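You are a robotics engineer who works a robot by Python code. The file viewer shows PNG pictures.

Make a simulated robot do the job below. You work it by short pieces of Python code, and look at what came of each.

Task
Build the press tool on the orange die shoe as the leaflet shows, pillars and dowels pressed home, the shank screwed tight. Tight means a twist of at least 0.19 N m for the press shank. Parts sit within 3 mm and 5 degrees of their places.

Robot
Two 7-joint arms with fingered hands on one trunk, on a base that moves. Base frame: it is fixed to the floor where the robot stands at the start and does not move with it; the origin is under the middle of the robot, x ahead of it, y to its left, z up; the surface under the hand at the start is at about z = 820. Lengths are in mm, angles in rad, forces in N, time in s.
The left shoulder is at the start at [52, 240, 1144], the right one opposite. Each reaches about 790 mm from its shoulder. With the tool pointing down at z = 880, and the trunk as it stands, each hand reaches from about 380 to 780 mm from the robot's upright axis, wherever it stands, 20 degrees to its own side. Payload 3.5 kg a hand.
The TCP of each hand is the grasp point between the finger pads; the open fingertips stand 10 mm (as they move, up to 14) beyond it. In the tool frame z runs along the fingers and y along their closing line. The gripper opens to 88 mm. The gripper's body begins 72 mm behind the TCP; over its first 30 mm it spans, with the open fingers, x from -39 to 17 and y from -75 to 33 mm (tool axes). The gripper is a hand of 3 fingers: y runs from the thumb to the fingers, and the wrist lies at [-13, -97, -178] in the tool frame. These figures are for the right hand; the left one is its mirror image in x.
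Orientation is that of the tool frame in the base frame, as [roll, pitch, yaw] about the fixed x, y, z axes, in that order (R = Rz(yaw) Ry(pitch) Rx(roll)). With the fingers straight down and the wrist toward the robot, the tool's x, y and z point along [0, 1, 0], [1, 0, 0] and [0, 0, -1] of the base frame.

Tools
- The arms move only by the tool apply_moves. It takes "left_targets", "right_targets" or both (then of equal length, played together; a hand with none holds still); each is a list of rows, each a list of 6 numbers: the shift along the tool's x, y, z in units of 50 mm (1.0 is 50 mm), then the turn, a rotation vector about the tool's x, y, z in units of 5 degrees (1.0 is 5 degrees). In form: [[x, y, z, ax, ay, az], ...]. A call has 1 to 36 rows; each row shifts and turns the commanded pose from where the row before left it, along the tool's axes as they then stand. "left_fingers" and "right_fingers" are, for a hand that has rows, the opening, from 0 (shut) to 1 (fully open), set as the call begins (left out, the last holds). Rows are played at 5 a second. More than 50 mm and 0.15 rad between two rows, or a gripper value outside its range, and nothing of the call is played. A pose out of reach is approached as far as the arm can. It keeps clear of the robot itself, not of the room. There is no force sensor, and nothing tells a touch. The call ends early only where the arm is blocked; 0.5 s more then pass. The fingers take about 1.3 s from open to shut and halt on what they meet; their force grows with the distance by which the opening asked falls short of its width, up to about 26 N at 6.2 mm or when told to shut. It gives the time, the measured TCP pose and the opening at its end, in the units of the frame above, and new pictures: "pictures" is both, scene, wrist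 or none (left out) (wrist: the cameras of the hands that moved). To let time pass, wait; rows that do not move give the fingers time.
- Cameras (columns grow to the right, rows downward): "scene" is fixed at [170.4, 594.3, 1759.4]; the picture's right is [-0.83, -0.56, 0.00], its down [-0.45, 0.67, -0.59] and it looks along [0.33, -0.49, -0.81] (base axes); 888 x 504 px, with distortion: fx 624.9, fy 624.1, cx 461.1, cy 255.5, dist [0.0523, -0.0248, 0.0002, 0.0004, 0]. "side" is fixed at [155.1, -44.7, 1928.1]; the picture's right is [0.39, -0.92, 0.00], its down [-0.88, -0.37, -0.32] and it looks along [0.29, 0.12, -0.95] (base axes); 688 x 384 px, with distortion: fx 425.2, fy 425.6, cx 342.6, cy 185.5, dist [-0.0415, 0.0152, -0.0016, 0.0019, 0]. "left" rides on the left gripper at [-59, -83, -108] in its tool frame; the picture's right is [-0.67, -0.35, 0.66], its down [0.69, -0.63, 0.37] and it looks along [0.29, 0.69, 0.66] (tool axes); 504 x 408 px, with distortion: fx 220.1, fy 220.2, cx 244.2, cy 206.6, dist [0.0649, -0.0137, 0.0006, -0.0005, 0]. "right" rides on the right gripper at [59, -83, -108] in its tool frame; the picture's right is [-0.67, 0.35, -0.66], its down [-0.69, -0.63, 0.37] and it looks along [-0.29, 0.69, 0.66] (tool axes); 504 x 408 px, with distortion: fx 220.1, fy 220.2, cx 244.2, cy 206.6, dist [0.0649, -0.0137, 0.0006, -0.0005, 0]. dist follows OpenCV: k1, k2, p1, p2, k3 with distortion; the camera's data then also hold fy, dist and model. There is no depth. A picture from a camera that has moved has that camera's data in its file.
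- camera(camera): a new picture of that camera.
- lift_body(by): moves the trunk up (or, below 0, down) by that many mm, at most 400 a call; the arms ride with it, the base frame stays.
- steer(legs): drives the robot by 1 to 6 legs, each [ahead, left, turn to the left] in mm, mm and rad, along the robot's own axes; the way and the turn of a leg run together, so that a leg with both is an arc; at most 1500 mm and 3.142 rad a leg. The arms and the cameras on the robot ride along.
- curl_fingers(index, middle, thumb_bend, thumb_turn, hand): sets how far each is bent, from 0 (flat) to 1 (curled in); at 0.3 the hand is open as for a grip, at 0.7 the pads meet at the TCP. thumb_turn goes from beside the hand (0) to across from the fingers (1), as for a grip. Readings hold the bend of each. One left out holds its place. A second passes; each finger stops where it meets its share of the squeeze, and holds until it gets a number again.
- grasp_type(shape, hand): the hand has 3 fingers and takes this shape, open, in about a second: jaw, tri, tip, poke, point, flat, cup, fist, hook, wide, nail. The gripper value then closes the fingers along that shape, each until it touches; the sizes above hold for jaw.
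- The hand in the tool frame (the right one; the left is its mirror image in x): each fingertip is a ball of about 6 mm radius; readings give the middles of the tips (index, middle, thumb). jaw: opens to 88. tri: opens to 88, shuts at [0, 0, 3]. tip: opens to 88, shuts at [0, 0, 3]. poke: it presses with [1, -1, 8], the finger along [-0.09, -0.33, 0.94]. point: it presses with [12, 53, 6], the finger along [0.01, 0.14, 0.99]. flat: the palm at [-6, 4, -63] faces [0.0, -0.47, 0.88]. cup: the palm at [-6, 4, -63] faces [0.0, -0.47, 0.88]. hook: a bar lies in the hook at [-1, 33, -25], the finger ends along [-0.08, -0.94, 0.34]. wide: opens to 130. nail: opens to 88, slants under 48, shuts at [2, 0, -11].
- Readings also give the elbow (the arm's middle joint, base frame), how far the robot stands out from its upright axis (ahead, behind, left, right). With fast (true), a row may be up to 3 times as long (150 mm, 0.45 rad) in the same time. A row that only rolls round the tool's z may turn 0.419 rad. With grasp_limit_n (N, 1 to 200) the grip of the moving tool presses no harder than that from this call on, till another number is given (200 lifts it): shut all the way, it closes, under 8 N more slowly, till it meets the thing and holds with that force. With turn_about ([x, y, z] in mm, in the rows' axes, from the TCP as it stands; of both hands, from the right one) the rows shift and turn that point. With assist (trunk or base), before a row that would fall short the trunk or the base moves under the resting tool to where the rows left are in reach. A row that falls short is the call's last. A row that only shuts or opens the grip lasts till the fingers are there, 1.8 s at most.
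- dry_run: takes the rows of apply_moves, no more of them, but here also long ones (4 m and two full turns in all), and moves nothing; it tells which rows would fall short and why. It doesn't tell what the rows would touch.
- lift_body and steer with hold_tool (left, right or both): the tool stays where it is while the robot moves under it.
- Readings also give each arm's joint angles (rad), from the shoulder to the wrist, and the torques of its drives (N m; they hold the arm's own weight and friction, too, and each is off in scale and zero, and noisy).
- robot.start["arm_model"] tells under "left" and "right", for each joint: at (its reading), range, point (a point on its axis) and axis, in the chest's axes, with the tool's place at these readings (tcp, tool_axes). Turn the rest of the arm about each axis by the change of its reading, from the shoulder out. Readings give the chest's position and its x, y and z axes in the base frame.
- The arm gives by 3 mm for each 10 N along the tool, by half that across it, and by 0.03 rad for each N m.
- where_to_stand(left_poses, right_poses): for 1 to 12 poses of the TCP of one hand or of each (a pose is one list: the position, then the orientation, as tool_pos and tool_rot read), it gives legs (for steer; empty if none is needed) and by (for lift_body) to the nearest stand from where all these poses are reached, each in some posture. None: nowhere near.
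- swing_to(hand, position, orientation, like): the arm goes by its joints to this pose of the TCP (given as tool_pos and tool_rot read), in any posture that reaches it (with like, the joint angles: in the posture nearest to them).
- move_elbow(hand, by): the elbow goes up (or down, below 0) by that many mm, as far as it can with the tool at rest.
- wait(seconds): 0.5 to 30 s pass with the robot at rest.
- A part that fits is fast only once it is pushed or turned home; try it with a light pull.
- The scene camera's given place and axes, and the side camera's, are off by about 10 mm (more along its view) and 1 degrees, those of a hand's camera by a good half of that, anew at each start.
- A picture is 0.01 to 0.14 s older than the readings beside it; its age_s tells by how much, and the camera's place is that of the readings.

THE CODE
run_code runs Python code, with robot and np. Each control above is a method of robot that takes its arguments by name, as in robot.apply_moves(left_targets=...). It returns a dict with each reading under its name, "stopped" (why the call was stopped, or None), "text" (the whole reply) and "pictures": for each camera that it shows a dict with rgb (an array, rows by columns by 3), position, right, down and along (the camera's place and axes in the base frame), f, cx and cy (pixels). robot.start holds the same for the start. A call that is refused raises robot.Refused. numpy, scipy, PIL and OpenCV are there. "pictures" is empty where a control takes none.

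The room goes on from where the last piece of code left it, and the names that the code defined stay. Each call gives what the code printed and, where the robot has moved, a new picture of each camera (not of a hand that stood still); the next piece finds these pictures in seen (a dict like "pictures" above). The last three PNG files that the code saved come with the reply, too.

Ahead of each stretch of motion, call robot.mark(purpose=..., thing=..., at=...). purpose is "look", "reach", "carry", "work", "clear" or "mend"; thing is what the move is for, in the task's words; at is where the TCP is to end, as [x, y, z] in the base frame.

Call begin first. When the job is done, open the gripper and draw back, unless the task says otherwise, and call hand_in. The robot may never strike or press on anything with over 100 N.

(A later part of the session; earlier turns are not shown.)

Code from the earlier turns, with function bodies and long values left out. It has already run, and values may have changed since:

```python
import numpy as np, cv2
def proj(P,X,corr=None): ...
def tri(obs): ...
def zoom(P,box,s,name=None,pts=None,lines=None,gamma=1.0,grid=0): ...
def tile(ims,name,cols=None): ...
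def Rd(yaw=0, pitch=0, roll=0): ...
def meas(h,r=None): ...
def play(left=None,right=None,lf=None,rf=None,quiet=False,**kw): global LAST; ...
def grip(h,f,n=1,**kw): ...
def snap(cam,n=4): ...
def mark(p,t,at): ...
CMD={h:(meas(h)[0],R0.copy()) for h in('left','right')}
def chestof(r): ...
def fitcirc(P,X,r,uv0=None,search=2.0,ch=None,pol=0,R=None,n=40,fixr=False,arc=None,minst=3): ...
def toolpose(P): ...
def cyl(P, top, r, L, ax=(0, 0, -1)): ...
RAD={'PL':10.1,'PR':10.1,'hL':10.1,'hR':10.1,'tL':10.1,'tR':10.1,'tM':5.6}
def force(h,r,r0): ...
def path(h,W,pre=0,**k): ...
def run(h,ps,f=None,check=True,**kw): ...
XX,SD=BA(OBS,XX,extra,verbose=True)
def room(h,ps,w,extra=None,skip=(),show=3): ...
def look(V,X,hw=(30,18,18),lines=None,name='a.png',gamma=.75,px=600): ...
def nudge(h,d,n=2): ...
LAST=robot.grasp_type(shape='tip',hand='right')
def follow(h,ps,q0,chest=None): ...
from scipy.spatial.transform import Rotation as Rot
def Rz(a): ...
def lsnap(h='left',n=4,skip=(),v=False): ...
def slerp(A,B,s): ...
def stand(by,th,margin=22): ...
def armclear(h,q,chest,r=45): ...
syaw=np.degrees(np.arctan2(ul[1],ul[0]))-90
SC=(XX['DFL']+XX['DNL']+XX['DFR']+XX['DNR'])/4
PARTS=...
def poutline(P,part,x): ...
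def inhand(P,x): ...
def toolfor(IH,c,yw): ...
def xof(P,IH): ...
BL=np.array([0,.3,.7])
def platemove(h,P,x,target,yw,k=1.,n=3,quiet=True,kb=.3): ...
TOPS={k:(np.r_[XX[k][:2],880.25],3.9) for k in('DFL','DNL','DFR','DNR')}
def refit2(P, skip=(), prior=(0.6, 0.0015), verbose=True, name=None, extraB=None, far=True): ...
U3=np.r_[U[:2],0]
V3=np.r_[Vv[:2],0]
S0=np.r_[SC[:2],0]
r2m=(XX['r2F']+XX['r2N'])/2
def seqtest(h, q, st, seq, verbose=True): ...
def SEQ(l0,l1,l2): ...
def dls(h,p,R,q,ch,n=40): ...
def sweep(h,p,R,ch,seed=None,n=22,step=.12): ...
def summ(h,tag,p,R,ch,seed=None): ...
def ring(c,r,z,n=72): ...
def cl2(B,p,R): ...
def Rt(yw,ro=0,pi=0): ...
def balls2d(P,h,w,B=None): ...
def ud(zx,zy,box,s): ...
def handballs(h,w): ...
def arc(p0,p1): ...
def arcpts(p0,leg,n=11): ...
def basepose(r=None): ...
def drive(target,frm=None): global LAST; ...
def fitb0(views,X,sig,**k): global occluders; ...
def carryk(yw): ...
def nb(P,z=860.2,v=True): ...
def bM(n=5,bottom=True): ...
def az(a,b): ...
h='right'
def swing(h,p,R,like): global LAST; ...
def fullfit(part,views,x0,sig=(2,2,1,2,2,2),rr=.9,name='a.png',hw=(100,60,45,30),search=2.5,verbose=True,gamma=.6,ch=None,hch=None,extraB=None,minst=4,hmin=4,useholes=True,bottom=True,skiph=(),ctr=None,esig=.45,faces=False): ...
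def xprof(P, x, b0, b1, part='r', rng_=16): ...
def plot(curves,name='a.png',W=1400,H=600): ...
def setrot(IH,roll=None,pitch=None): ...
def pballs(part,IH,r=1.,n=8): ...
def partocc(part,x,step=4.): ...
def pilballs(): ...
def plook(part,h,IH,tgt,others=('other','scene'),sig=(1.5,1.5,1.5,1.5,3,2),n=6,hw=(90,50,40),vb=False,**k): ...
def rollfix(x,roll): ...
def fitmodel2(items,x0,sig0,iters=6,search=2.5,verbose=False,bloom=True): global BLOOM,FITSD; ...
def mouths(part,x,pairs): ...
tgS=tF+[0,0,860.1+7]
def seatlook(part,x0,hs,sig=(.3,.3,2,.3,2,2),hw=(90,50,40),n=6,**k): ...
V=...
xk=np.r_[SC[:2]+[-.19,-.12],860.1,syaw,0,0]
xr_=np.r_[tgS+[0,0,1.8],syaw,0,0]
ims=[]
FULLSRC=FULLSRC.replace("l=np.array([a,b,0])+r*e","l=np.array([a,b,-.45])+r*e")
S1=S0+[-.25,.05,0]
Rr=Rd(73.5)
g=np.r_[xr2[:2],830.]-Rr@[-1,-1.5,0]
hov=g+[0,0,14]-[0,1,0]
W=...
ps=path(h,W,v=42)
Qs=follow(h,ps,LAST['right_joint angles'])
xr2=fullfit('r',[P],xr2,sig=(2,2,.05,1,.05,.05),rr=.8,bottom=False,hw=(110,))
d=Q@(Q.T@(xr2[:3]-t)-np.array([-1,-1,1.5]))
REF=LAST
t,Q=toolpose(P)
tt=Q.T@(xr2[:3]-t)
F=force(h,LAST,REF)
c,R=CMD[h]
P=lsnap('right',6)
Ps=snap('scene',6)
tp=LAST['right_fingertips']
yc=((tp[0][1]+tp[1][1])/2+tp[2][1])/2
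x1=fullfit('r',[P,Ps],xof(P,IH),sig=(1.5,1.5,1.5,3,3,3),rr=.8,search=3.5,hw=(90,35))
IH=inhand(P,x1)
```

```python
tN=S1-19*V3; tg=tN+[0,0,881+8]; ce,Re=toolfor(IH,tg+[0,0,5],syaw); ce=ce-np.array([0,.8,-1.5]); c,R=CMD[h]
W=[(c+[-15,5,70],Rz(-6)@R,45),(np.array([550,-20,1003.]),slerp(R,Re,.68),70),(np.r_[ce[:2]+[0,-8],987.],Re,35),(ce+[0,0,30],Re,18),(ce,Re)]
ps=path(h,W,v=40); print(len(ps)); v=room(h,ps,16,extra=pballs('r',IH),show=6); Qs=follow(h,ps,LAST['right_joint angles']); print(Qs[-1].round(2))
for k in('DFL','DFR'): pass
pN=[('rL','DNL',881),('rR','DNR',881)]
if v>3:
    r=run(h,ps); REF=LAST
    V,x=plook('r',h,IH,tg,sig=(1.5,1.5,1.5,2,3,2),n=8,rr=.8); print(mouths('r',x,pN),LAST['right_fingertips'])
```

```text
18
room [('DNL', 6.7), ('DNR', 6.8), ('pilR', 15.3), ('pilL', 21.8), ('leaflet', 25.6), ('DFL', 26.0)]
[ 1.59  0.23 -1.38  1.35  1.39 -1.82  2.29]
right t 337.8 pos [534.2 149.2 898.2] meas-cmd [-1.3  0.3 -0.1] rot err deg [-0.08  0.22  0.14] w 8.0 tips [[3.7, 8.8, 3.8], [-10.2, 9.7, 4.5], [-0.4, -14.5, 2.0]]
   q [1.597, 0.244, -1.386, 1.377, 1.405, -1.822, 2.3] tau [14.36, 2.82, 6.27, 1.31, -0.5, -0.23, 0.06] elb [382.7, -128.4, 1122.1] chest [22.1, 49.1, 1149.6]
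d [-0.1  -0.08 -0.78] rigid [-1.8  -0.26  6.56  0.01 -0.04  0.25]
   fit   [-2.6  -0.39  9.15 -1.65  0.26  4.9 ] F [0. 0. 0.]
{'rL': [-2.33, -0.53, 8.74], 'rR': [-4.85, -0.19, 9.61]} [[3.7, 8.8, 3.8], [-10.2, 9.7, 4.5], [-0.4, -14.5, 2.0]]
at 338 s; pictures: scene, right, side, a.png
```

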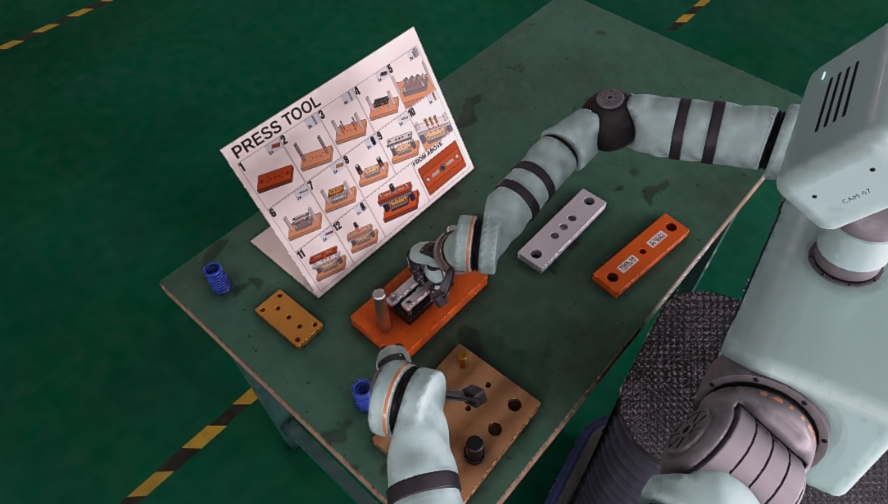

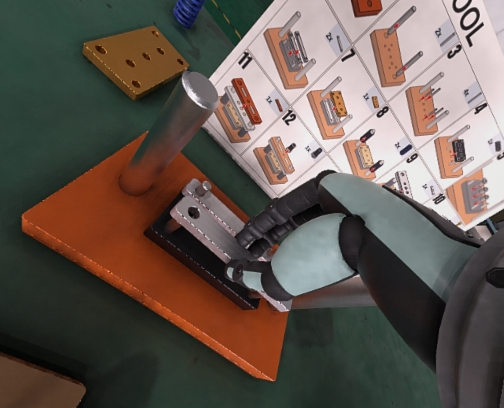

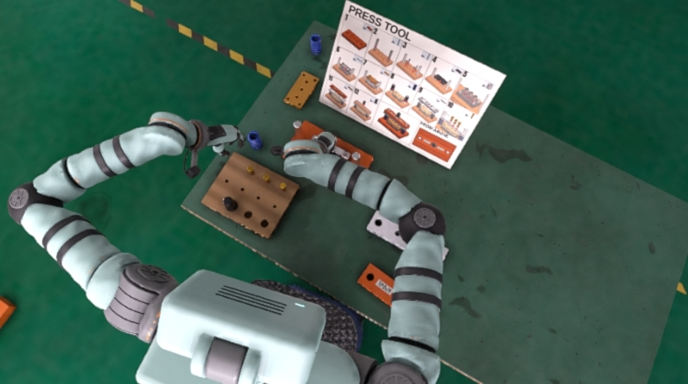

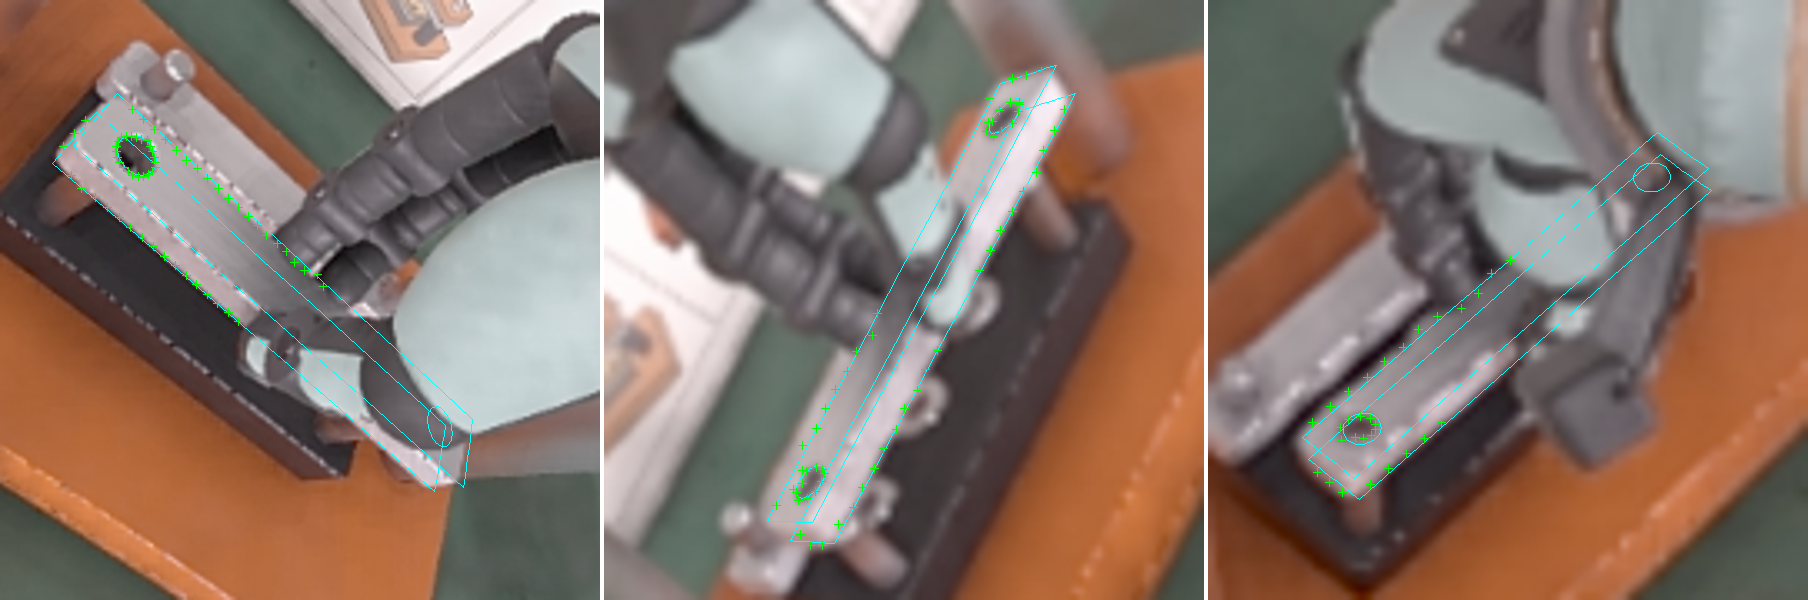

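```python
FIXED=[partocc('r',np.r_[S1+19*V3+[0,0,868.8],syaw,0,0])]
def plook(part,h,IH,tgt,others=('other','scene'),sig=(1.5,1.5,1.5,1.5,3,2),n=6,hw=(90,50,40),vb=False,**k):
    P=snap(h,n); P['d']=np.zeros(6); ob=np.concatenate([partocc(part,xof(P,IH)),pilballs()]+FIXED); refit2(P,extraB=ob,verbose=vb); V=[P]
    for o in others:
        if o=='other': V.append(refit2(snap('left' if h=='right' else 'right',n),extraB=ob,verbose=vb))
        else: V.append(snap(o,n))
    x0=xof(P,IH); ref=np.r_[tgt,syaw,0,0]; print('d',P['d'][:3].round(2),'rigid',(x0-ref).round(2))
    x=fullfit(part,V,x0,sig=sig,hw=hw,verbose=False,extraB=pilballs(),**k); print('   fit  ',(x-ref).round(2),'F',force(h,LAST,REF)); return V,x
ref=np.r_[tg,syaw,0,0]
V,x=plook('r',h,IH,tg,sig=(1.5,1.5,1.5,2,3,2),n=10,rr=.8,vb=True,name=None)
for sub in([0,1],[0,2],[1,2],[0,1,2]): 
    xs=fullfit('r',[V[i] for i in sub],x,sig=(2,2,2,2,3,3),rr=.8,name=None,verbose=False,extraB=pilballs()); print(sub,(xs-ref).round(2),BLOOM.round(2))
look(V,np.r_[XX['DNL'][:2],890],hw=(35,22,18),gamma=.7,lines=lambda P:poutline(P,'r',xs)+sum([cyl(P,np.r_[XX[d][:2],881],3.9,20,np.array([0,0,-1.])) for d in('DNL','DFL')],[]))
look(V[:2],np.r_[XX['DNR'][:2],890],hw=(35,22),gamma=.7,lines=lambda P:poutline(P,'r',xs)+cyl(P,np.r_[XX['DNR'][:2],881],3.9,20,np.array([0,0,-1.])),name='b.png')
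```

```text
refit2 right [-0.09 -0.1  -0.79] [-0.13  0.01  0.01] ['y1', 'y2', 'y3', 'yFL', 'yFR', 'yNL', 'yNR'] [('DFL', 0.25), ('PL', 0.49)]
refit2 left [ 0.26 -0.39 -0.45] [ 0.16  0.07 -0.44] [] [('DFL', 0.5), ('PL', 0.22), ('PR', 0.35)]
d [-0.09 -0.1  -0.79] rigid [-1.81 -0.26  6.58  0.01 -0.04  0.25]
   fit   [-2.37 -0.56  8.79 -1.93 -0.24  4.52] F [0. 0. 0.]
[0, 1] [-2.72 -0.39  9.2  -1.78  0.28  5.68] [-0.1   0.14]
[0, 2] [-1.72 -1.03  6.83 -2.41 -0.09  2.82] [-0.05  0.39]
[1, 2] [-1.22 -0.93  8.13 -2.22 -0.6   4.65] [0.17 0.38]
[0, 1, 2] [-2.57 -0.5   8.94 -2.09 -0.02  5.45] [-0.11  0.14  0.46]
at 338 s; pictures: a.png, b.png
```

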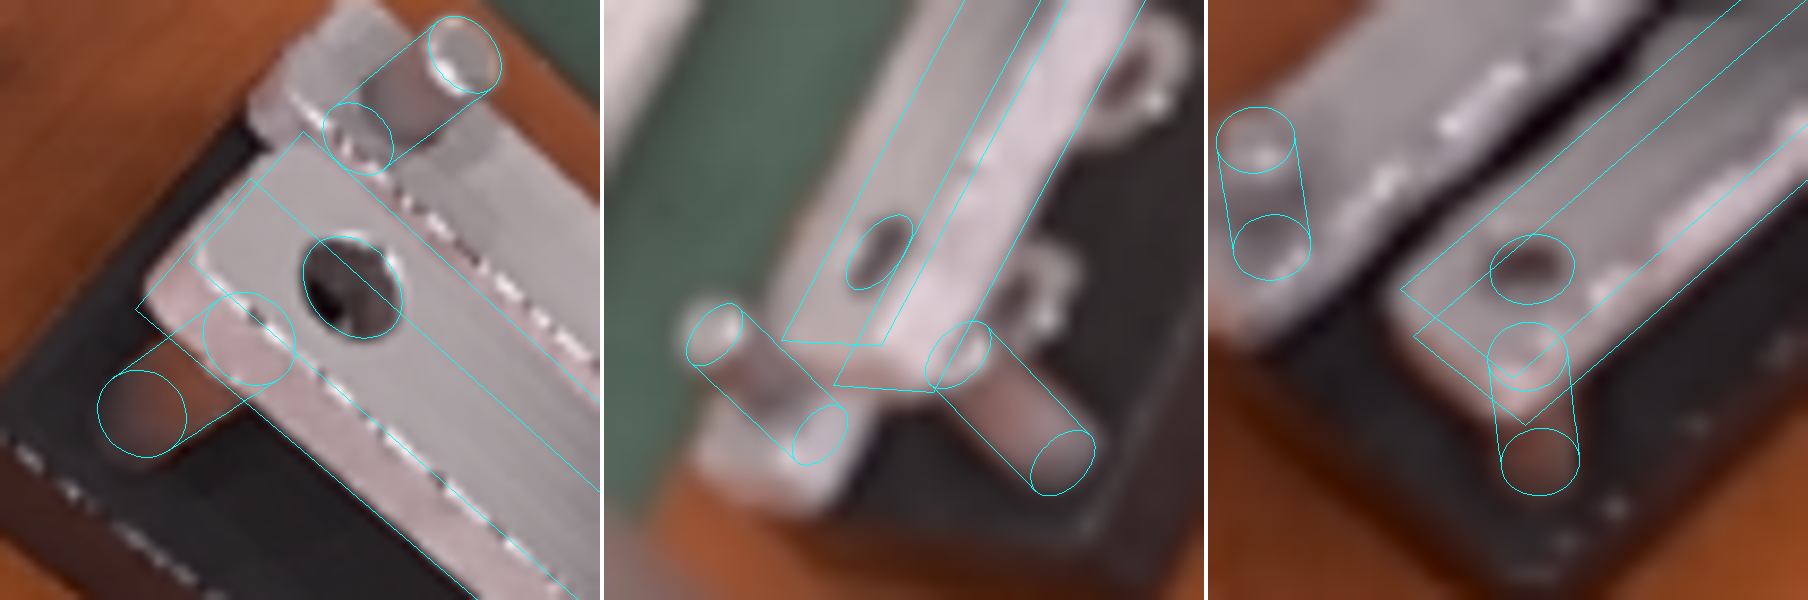

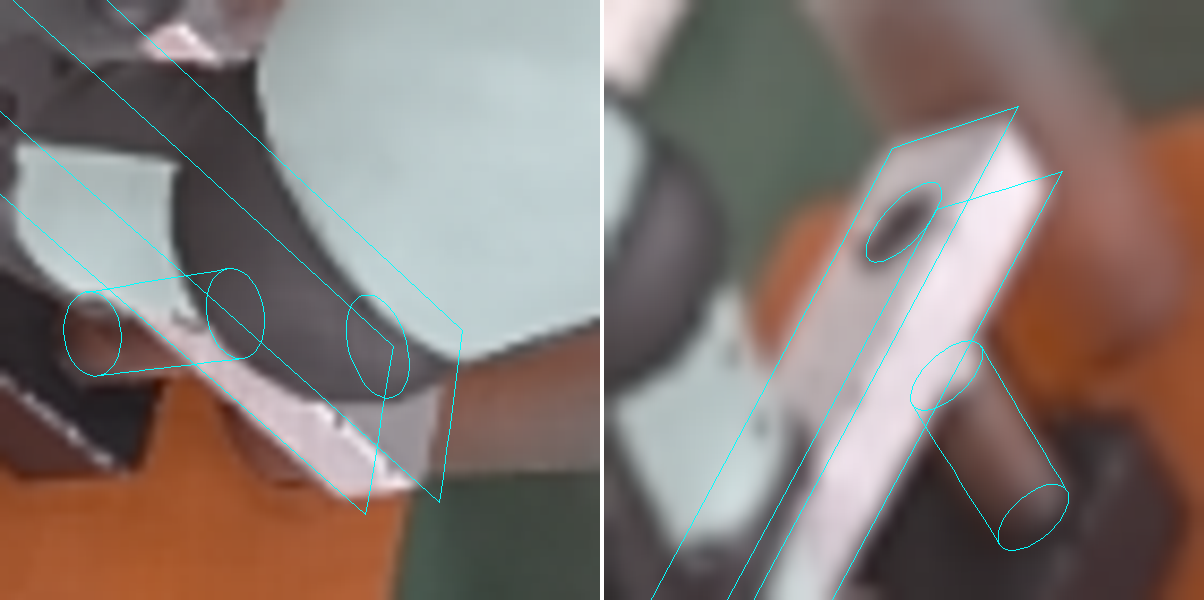

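```python
import cv2
BG=[('r',np.r_[S1+19*V3+[0,0,868.8],syaw,0,0])]
def notbg(P,X,pad=2.5):
    u=proj(P,X); m=np.ones(len(u),bool)
    for part,xx_ in BG:
        hull=cv2.convexHull(np.concatenate(poutline(P,part,xx_)[-2:]).astype(np.float32))
        m&=np.array([cv2.pointPolygonTest(hull,(float(a),float(b)),True)<-pad for a,b in u])
    return m
FULLSRC=FULLSRC.replace("v=visible(P,c+loc@R.T,B)&inside(c+loc@R.T)","v=visible(P,c+loc@R.T,B)&inside(c+loc@R.T)&notbg(P,c+loc@R.T)").replace("s=np.linspace(-ln/2+4,ln/2-4,min(m,36))","s=np.linspace(-ln/2+2.5,ln/2-2.5,min(max(m,6),36))").replace("if v.sum()>2:","if v.sum()>1:"); exec(FULLSRC)
DL=np.array([.12,-.55,-.23,.0006,.0004,.0005])
V[1]['d']=DL.copy()
x0=xof(V[0],IH)+[0,0,0,-2,0,2]
for sub in([0,1],[0,2],[1,2],[0,1,2]): 
    xs=fullfit('r',[V[i] for i in sub],x0,sig=(2,2,2,2,3,3),rr=.8,name='c.png',hw=(90,50,40),verbose=False,extraB=pilballs()); print(sub,(xs-ref).round(2),BLOOM.round(2))
look(V,np.r_[XX['DNL'][:2],890],hw=(35,22,18),gamma=.7,lines=lambda P:poutline(P,'r',xs)+sum([cyl(P,np.r_[XX[d][:2],881],3.9,20,np.array([0,0,-1.])) for d in('DNL','DFL')],[]))
look(V[:2],np.r_[XX['DNR'][:2],890],hw=(35,22),gamma=.7,lines=lambda P:poutline(P,'r',xs)+cyl(P,np.r_[XX['DNR'][:2],881],3.9,20,np.array([0,0,-1.])),name='b.png')
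```

```text
[0, 1] [-1.63 -0.88  7.14 -1.78  0.28  3.33] [-0.04  0.17]
[0, 2] [-1.08 -1.11  5.31 -1.64  1.54  1.76] [-0.04  0.35]
[1, 2] [-0.74 -1.27  6.34 -2.48 -0.37  3.37] [0.16 0.35]
[0, 1, 2] [-1.41 -0.98  6.85 -1.98 -0.1   2.61] [0.   0.17 0.36]
at 338 s; pictures: c.png, a.png, b.png
```

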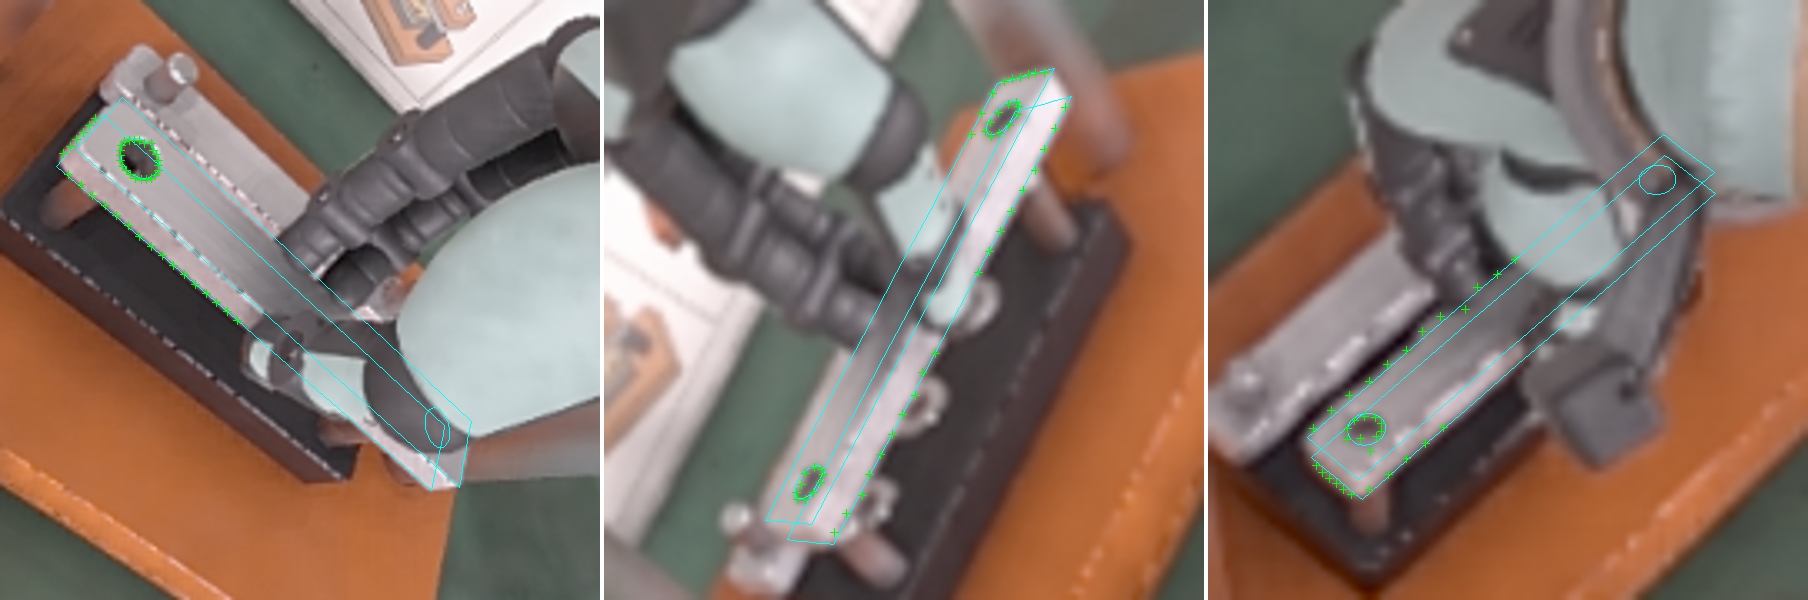

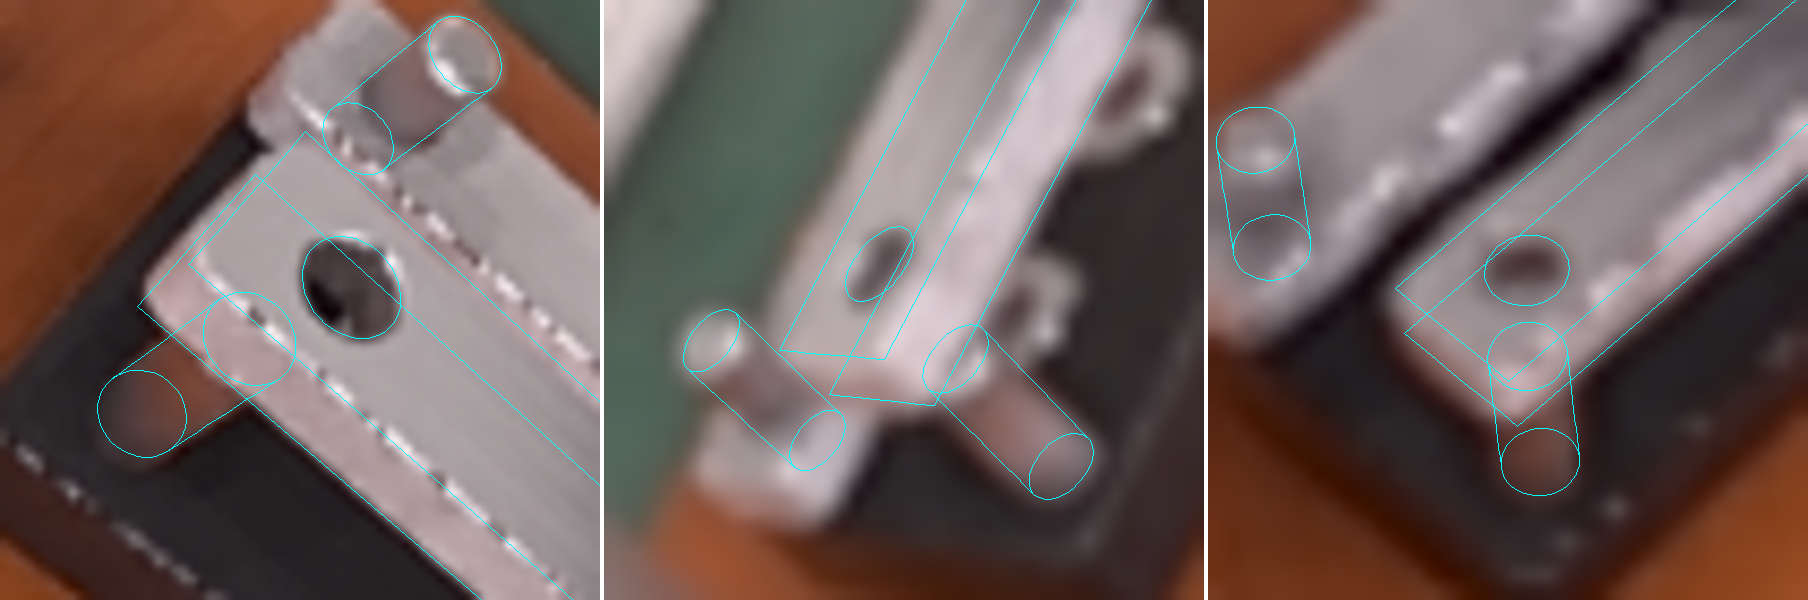

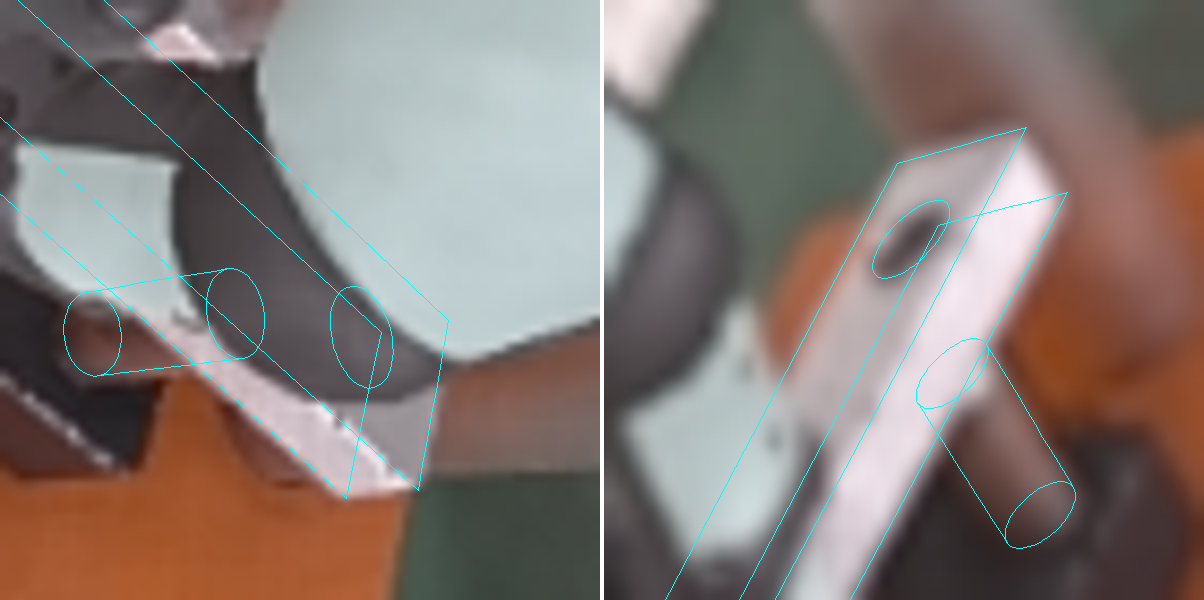

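```python
DFIX={'left':DL}
def plook(part,h,IH,tgt,others=('other','scene'),sig=(1.5,1.5,1.5,1.5,3,2),n=6,hw=(90,50,40),vb=False,**k):
    P=snap(h,n); P['d']=np.zeros(6); ob=np.concatenate([partocc(part,xof(P,IH)),pilballs()]+FIXED); refit2(P,extraB=ob,verbose=vb); V=[P]
    for o in others:
        if o=='other':
            oh='left' if h=='right' else 'right'; Po=refit2(snap(oh,n),extraB=ob,verbose=vb)
            if oh in DFIX: Po['d']=(3*DFIX[oh]+Po['d'])/4
            V.append(Po)
        else: V.append(snap(o,n))
    x0=xof(P,IH); ref=np.r_[tgt,syaw,0,0]; print('d',P['d'][:3].round(2),'rigid',(x0-ref).round(2))
    x=fullfit(part,V,x0,sig=sig,hw=hw,verbose=False,extraB=pilballs(),**k); print('   fit  ',(x-ref).round(2),'F',force(h,LAST,REF)); return V,x
IH=inhand(V[0],xs)
platemove(h,V[0],xs,tg+[0,0,1.6],syaw,k=1.,n=3)
V,x=plook('r',h,IH,tg,sig=(1.,1.,.7,1.5,1.5,1),n=8,rr=.8); print(mouths('r',x,pN),LAST['right_fingertips'])
```

```text
d [-0.29  0.95 -0.45] rigid [ 1.13 -0.11  2.14 -0.25  0.05 -0.06]
   fit   [ 0.97 -0.15  1.87 -0.08  0.12  0.12] F [-0.4 -0.4  0.2]
{'rL': [0.71, -0.13, 1.95], 'rR': [0.59, -0.16, 1.79]} [[3.7, 8.8, 3.8], [-10.2, 9.7, 4.5], [-0.4, -14.5, 2.0]]
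at 339 s; pictures: scene, right, side, a.png
```

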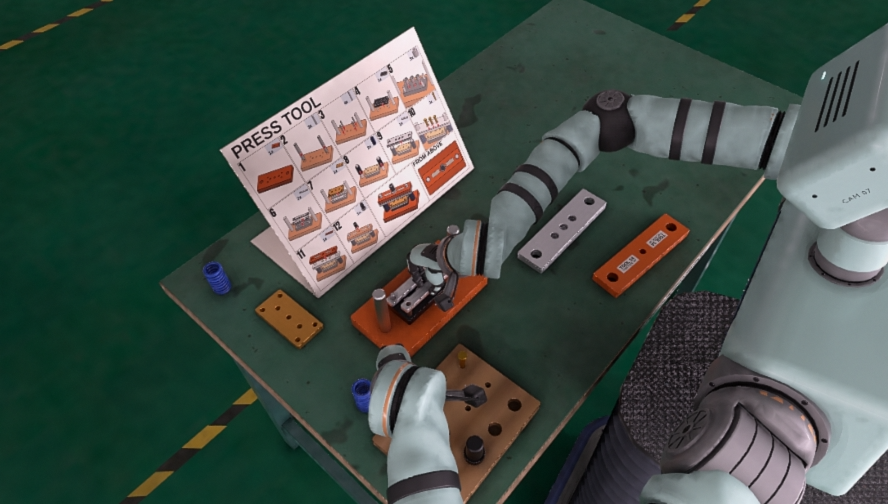

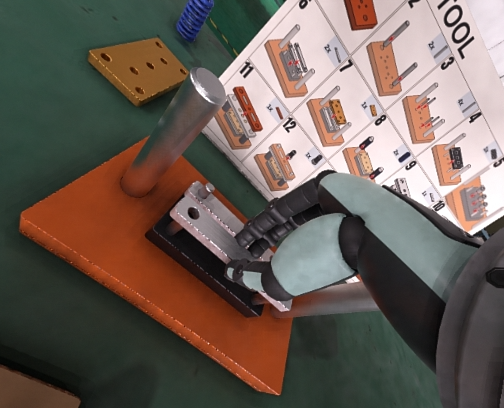

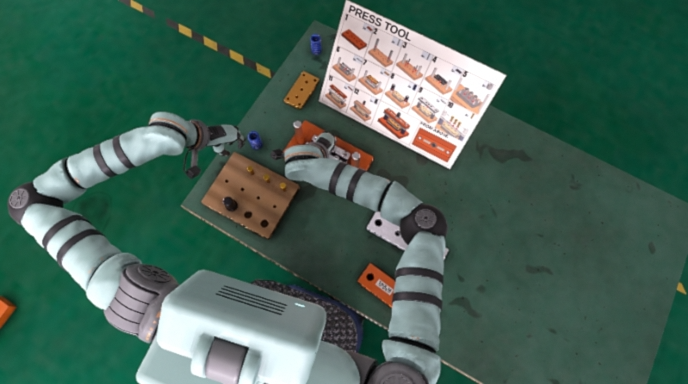

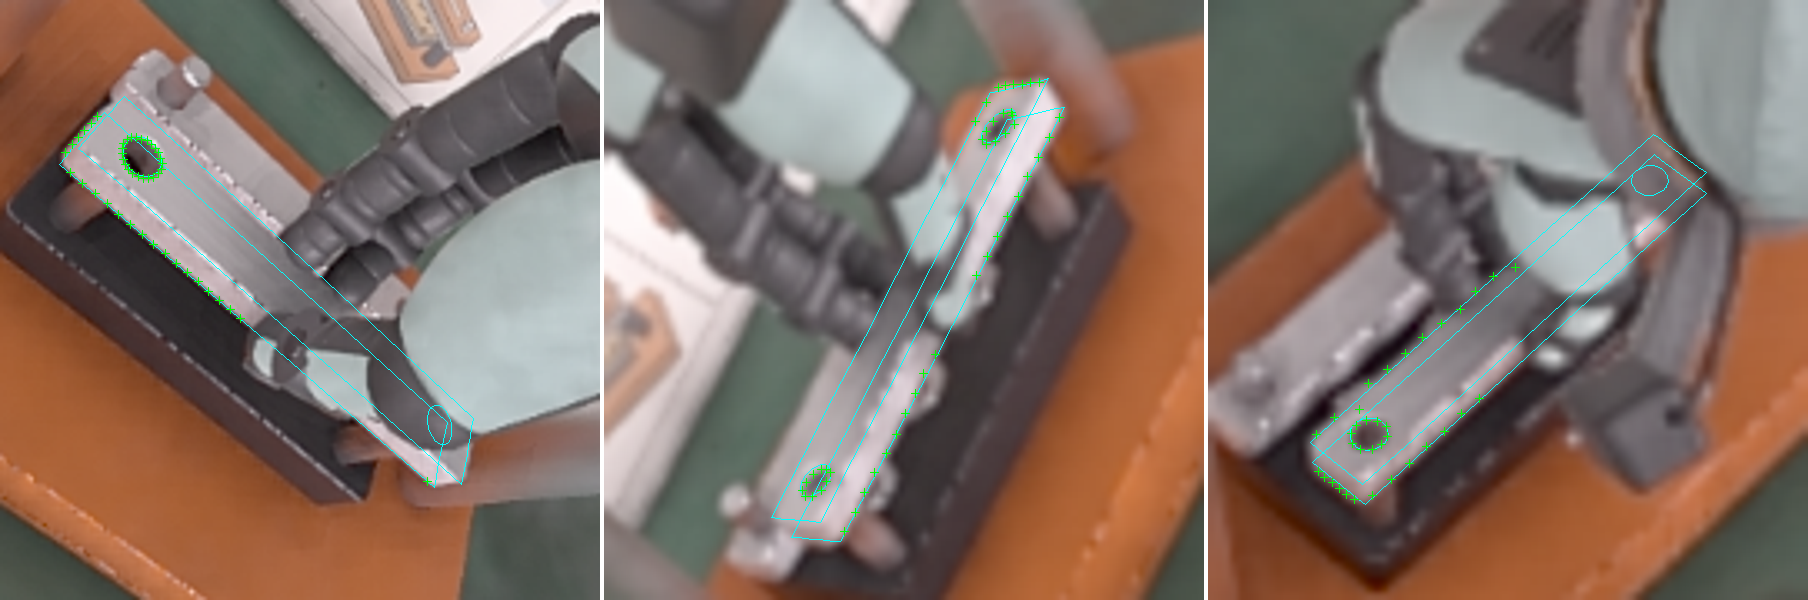

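```python
IH=inhand(V[0],x); c,R=CMD[h]; d=np.array([-.65,.15,-5.2])
play(right=[(c+d*[1,1,.2],R),(c+d*[1,1,.6],R),(c+d,R),(c+d,R)],quiet=True)
V,x=plook('r',h,IH,tg,sig=(1.5,1.5,1.5,1.5,3,3),n=6,rr=.8); print(mouths('r',x,pN),LAST['right_fingertips'])
m=mouths('r',x,pN); F=force(h,LAST,REF)
if max(m['rL'][2],m['rR'][2])<-1.8 and F[2]<2:
    c,R=CMD[h]; dz=x[2]-868.8-.6; d=np.array([-.5*(x[0]-tg[0]),-.5*(x[1]-tg[1]),-dz])
    play(right=[(c+d*s,R) for s in(.15,.4,.65,.88,1,1)],quiet=True)
    V,x=plook('r',h,IH,tN+[0,0,868.8],sig=(1.5,1.5,1.5,1.5,3,3),n=6,rr=.8,useholes=False,name='b.png'); print(LAST['right_fingertips'],meas(h)[0])
```

```text
d [-0.55  0.44 -0.26] rigid [ 0.1  -0.38 -2.01 -0.07  0.23  0.17]
   fit   [-0.1  -0.29 -1.89 -0.52  0.98  0.97] F [ 0.2  1.3 -0. ]
{'rL': [-0.14, -0.19, -1.24], 'rR': [-0.95, -0.11, -2.54]} [[3.7, 8.8, 3.8], [-10.2, 9.7, 4.5], [-0.4, -14.5, 2.0]]
at 340 s; pictures: scene, right, side, a.png
```

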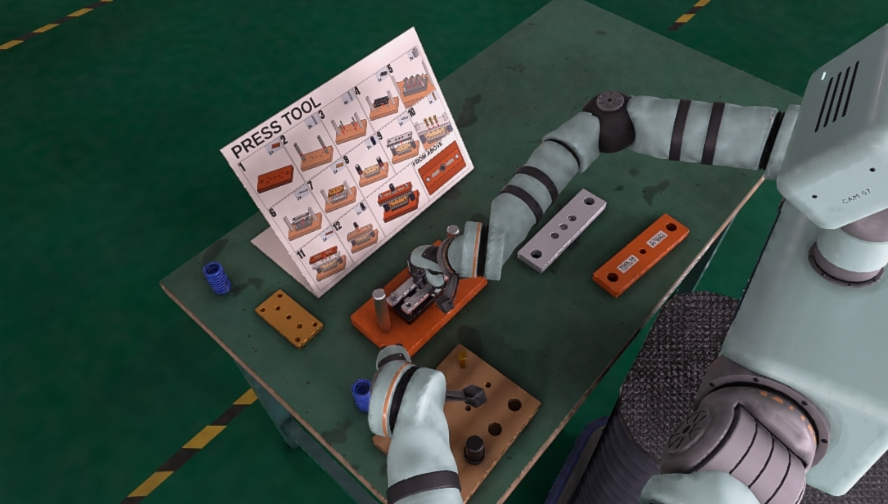

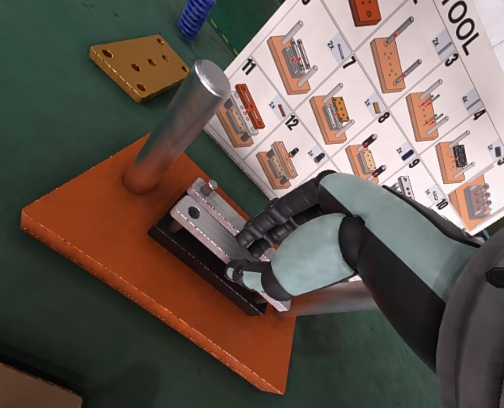

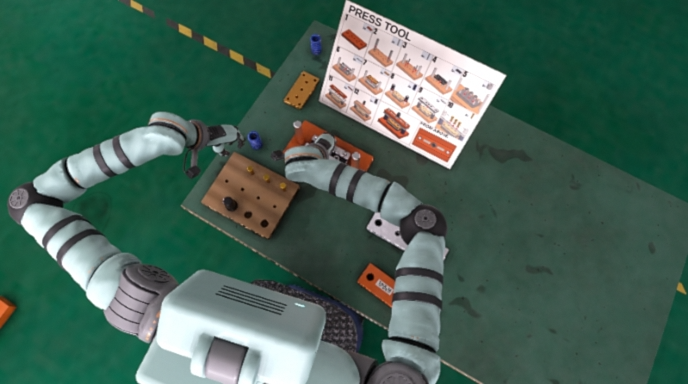

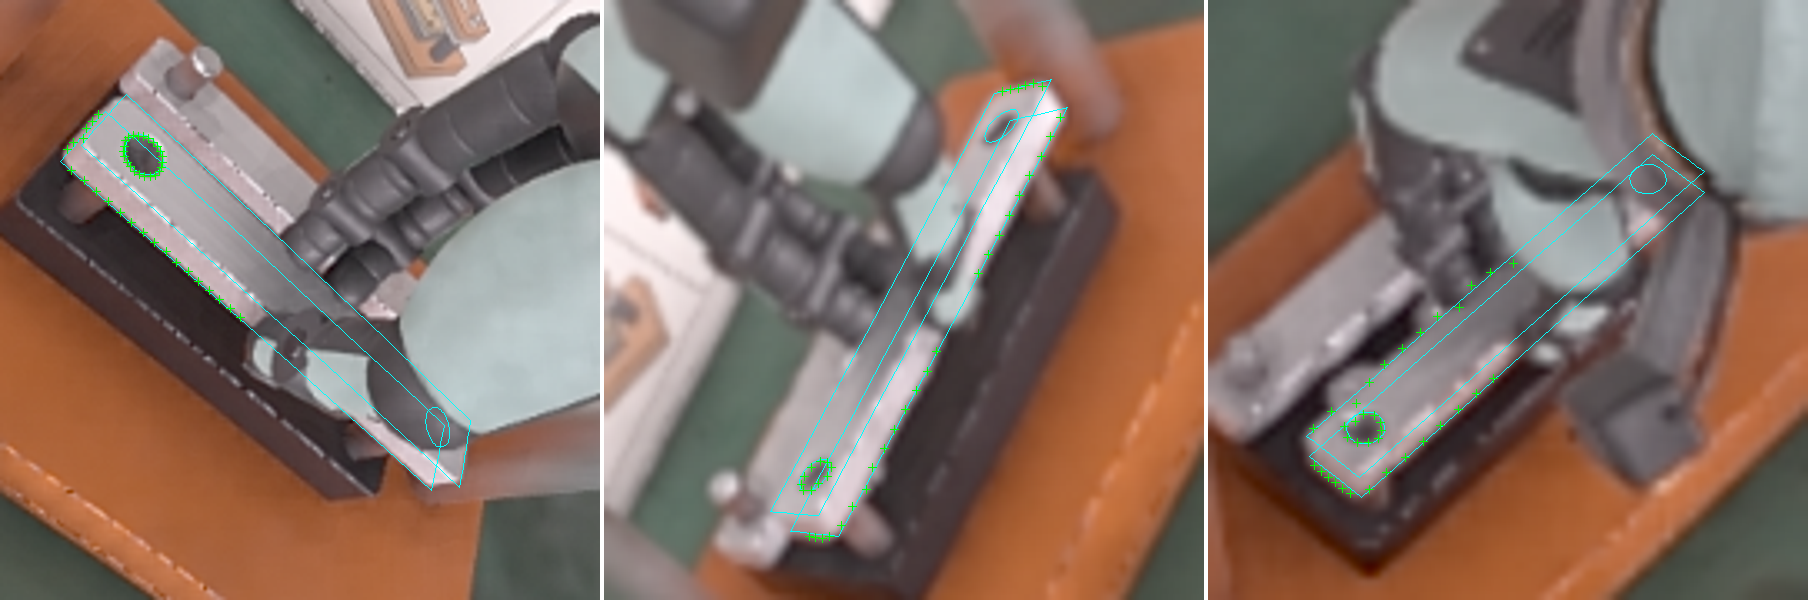

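```python
c,R=CMD[h]; play(right=[(c+[0,.1,-2],R),(c+[0,.15,-5],R)],quiet=True); F=force(h,LAST,REF); print(F,LAST['right_fingertips'])
if F[2]<2.2:
    c,R=CMD[h]; d=np.array([0,0,-(x[2]-868.8-5-.2)])
    play(right=[(c+d*s,R) for s in(.25,.6,.88,1,1)],quiet=True)
    V,x=plook('r',h,IH,tN+[0,0,868.8],sig=(1.5,1.5,1.5,1.5,3,3),n=6,rr=.8,useholes=False); print(LAST['right_fingertips'],meas(h)[0])
```

```text
[1.3 0.8 0.2] [[3.7, 8.8, 3.8], [-10.2, 9.7, 4.5], [-0.4, -14.5, 2.0]]
d [-0.48 -0.1   0.73] rigid [-0.23 -0.56 -0.33 -0.03  0.19  0.04]
   fit   [-0.6   0.57  0.61 -1.06 -1.05 -0.11] F [0.2 1.3 2.8]
[[3.7, 8.8, 3.8], [-10.2, 9.7, 4.5], [-0.4, -14.5, 2.0]] [534.5 149.2 873. ]
at 341 s; pictures: scene, right, side, a.png
```

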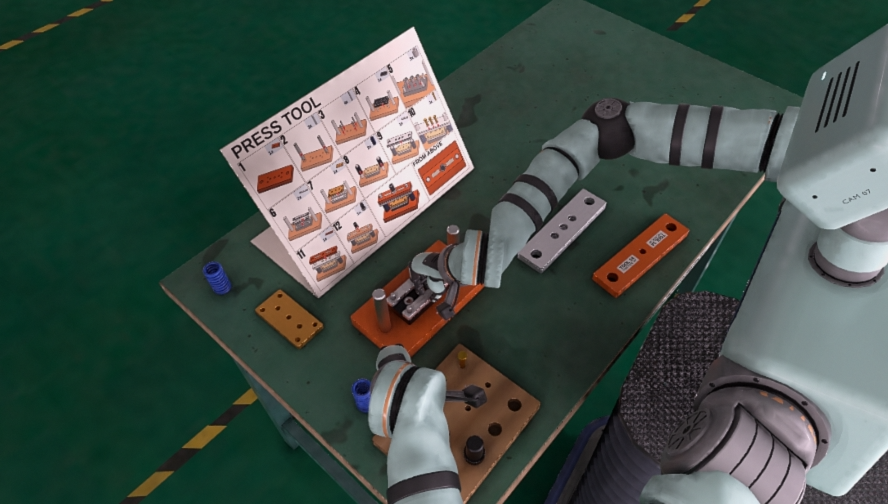

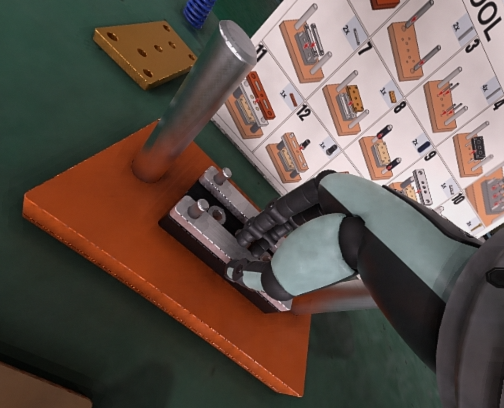

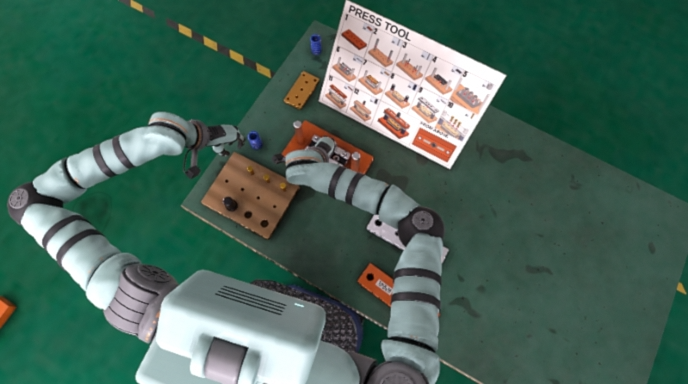

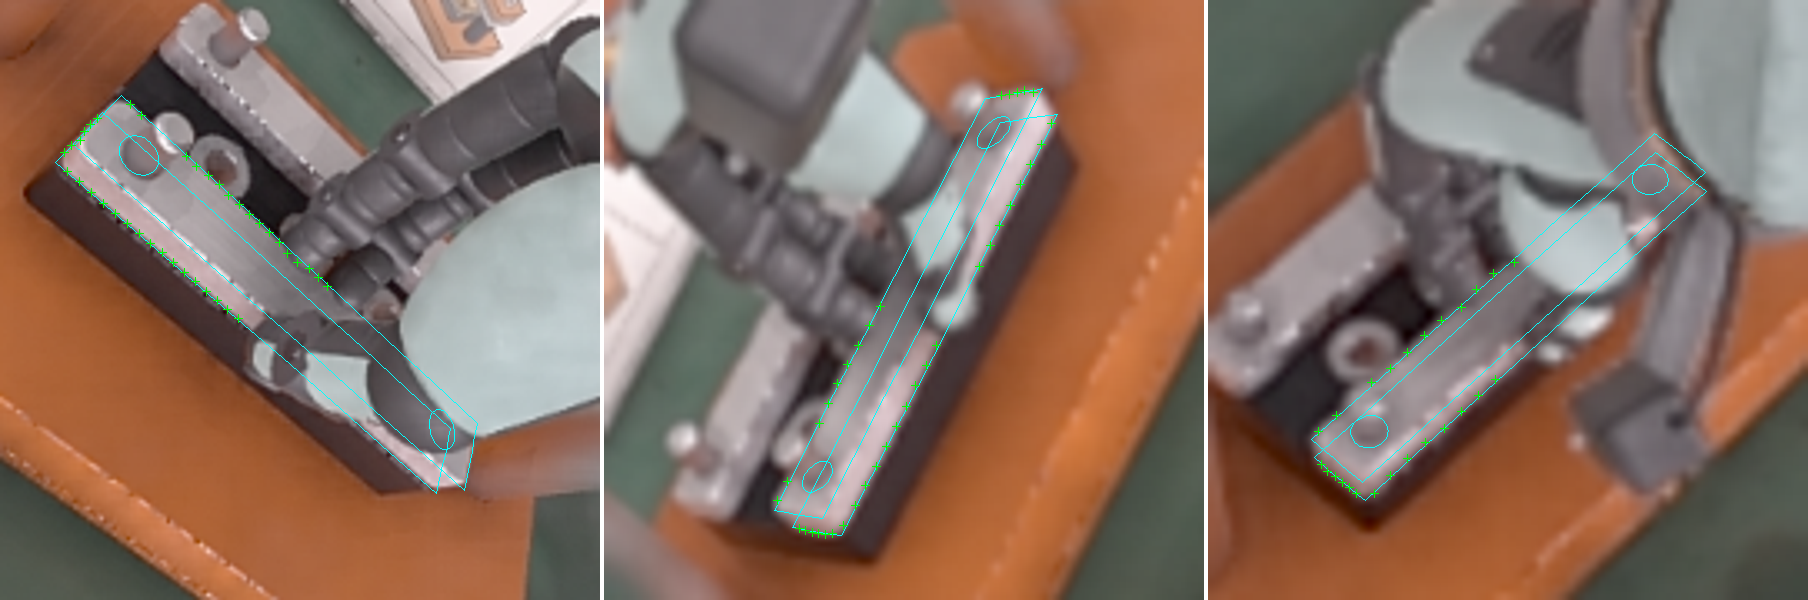

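```python
qL=np.array(LAST['left_joint angles'])
def SEQ2(l=0): return [('strip',XX['y2']+[0,0,3],Rd(-96.6),l),('shoe',S0+[0,0,882],Rd(-8),l),('spB',XX['spB']-[0,0,8],Rd(-15),l),('PRhi',XX['PR']*[1,1,0]+[0,0,1005],Rd(-30),l),('PRlo',XX['PR']*[1,1,0]+[0,0,945],Rd(-30),l),('spA',XX['spA']-[0,0,8],Rd(-30),l),('PLhi',XX['PL']*[1,1,0]+[0,0,1005],Rd(-30),l)]
for by,th in((280,-35),(230,-38),(200,-40)):
    st=stand(by,th); print(np.round(st)); o=seqtest('left',qL,st,SEQ2())
```

```text
[ 23. 280. -35.]
strip    l   0 m 0.32(j4) cl 133 leaf  err  0.0 elb [ 482.  511. 1028.] [ 0.79  0.96 -0.36  0.95  2.11 -1.59 -0.79]
shoe     l   0 m 0.45(j4) cl  94 pilL  err  0.0 elb [ 501.  457. 1050.] [ 1.03  0.91 -0.98  2.    1.3  -2.08  2.32]
spB      l   0 m 0.49(j4) cl  96 leaf  err  0.0 elb [ 507.  461. 1072.] [ 1.07  0.94 -0.63  0.7   1.28 -1.06  0.56]
PRhi     l   0 m 0.64(j4) cl 164 pilL  err  0.0 elb [ 516.  397. 1115.] [ 1.34  0.84 -0.9   1.87  1.52 -2.    1.9 ]
PRlo     l   0 m 0.64(j4) cl 123 pilL  err  0.0 elb [ 508.  402. 1076.] [ 1.21  0.8  -0.93  1.87  1.33 -1.9   1.86]
spA      l   0 m 0.01(j4) cl 142 spA   err  0.0 elb [ 411.  666. 1167.] [ 0.19  1.7  -0.52  2.45  0.87 -1.11  1.71]
PLhi     l   0 m-0.23(j2) cl 205 pilL  err  0.0 elb [ 376.  457. 1390.] [-0.34  2.78  0.21  2.15  1.36 -0.39  1.78]
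[ 15. 230. -38.]
strip    l   0 m 0.32(j4) cl 133 leaf  err  0.0 elb [ 473.  487. 1034.] [ 0.64  1.08 -0.26  0.95  2.21 -1.62 -0.86]
shoe     l   0 m 0.31(j4) cl  97 pilL  err  0.0 elb [ 492.  458. 1058.] [ 0.84  1.12 -0.85  2.16  1.28 -2.02  2.28]
spB      l   0 m 0.32(j4) cl  96 leaf  err  0.0 elb [ 500.  442. 1070.] [ 0.91  1.08 -0.5   0.77  1.36 -1.05  0.47]
PRhi     l   0 m 0.45(j4) cl 166 pilL  err  0.0 elb [ 517.  397. 1118.] [ 1.21  1.07 -0.81  2.07  1.57 -1.99  1.91]
PRlo     l   0 m 0.45(j4) cl 124 pilL  err  0.0 elb [ 509.  403. 1079.] [ 1.06  1.02 -0.83  2.06  1.37 -1.89  1.87]
spA      l   0 m-0.03(j4) cl 142 spA   err  0.0 elb [ 393.  590. 1265.] [ 0.46  2.06 -1.09  2.48  0.42 -0.71  1.98]
PLhi     l   0 m-0.62(j2) cl 205 pilL  err  0.0 elb [ 363.  441. 1395.] [-0.14  2.67 -0.09  2.26  1.18 -0.32  1.78]
[ 11. 200. -40.]
strip    l   0 m 0.32(j4) cl 130 spA   err  0.0 elb [ 468.  467. 1039.] [ 0.54  1.14 -0.19  0.93  2.28 -1.65 -0.92]
shoe     l   0 m 0.23(j4) cl 100 pilL  err  0.0 elb [ 481.  460. 1066.] [ 0.68  1.24 -0.72  2.24  1.25 -1.95  2.23]
spB      l   0 m 0.24(j4) cl  96 leaf  err  0.0 elb [ 495.  425. 1070.] [ 0.81  1.15 -0.41  0.77  1.41 -1.04  0.39]
PRhi     l   0 m 0.35(j4) cl 169 pilL  err  0.0 elb [ 512.  399. 1122.] [ 1.09  1.21 -0.71  2.17  1.59 -1.95  1.89]
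PRlo     l   0 m 0.34(j4) cl 127 pilL  err  0.0 elb [ 504.  404. 1083.] [ 0.94  1.15 -0.73  2.16  1.38 -1.86  1.85]
spA      l   0 m-0.03(j4) cl 142 spA   err  0.0 elb [ 370.  563. 1279.] [ 0.82  2.17 -1.58  2.46  0.21 -0.56  2.  ]
PLhi     l   0 m-0.54(j2) cl 205 pilL  err  0.0 elb [ 350.  422. 1399.] [-0.01  2.66 -0.33  2.31  1.03 -0.24  1.8 ]
at 341 s; pictures: none, as the robot has not moved
```

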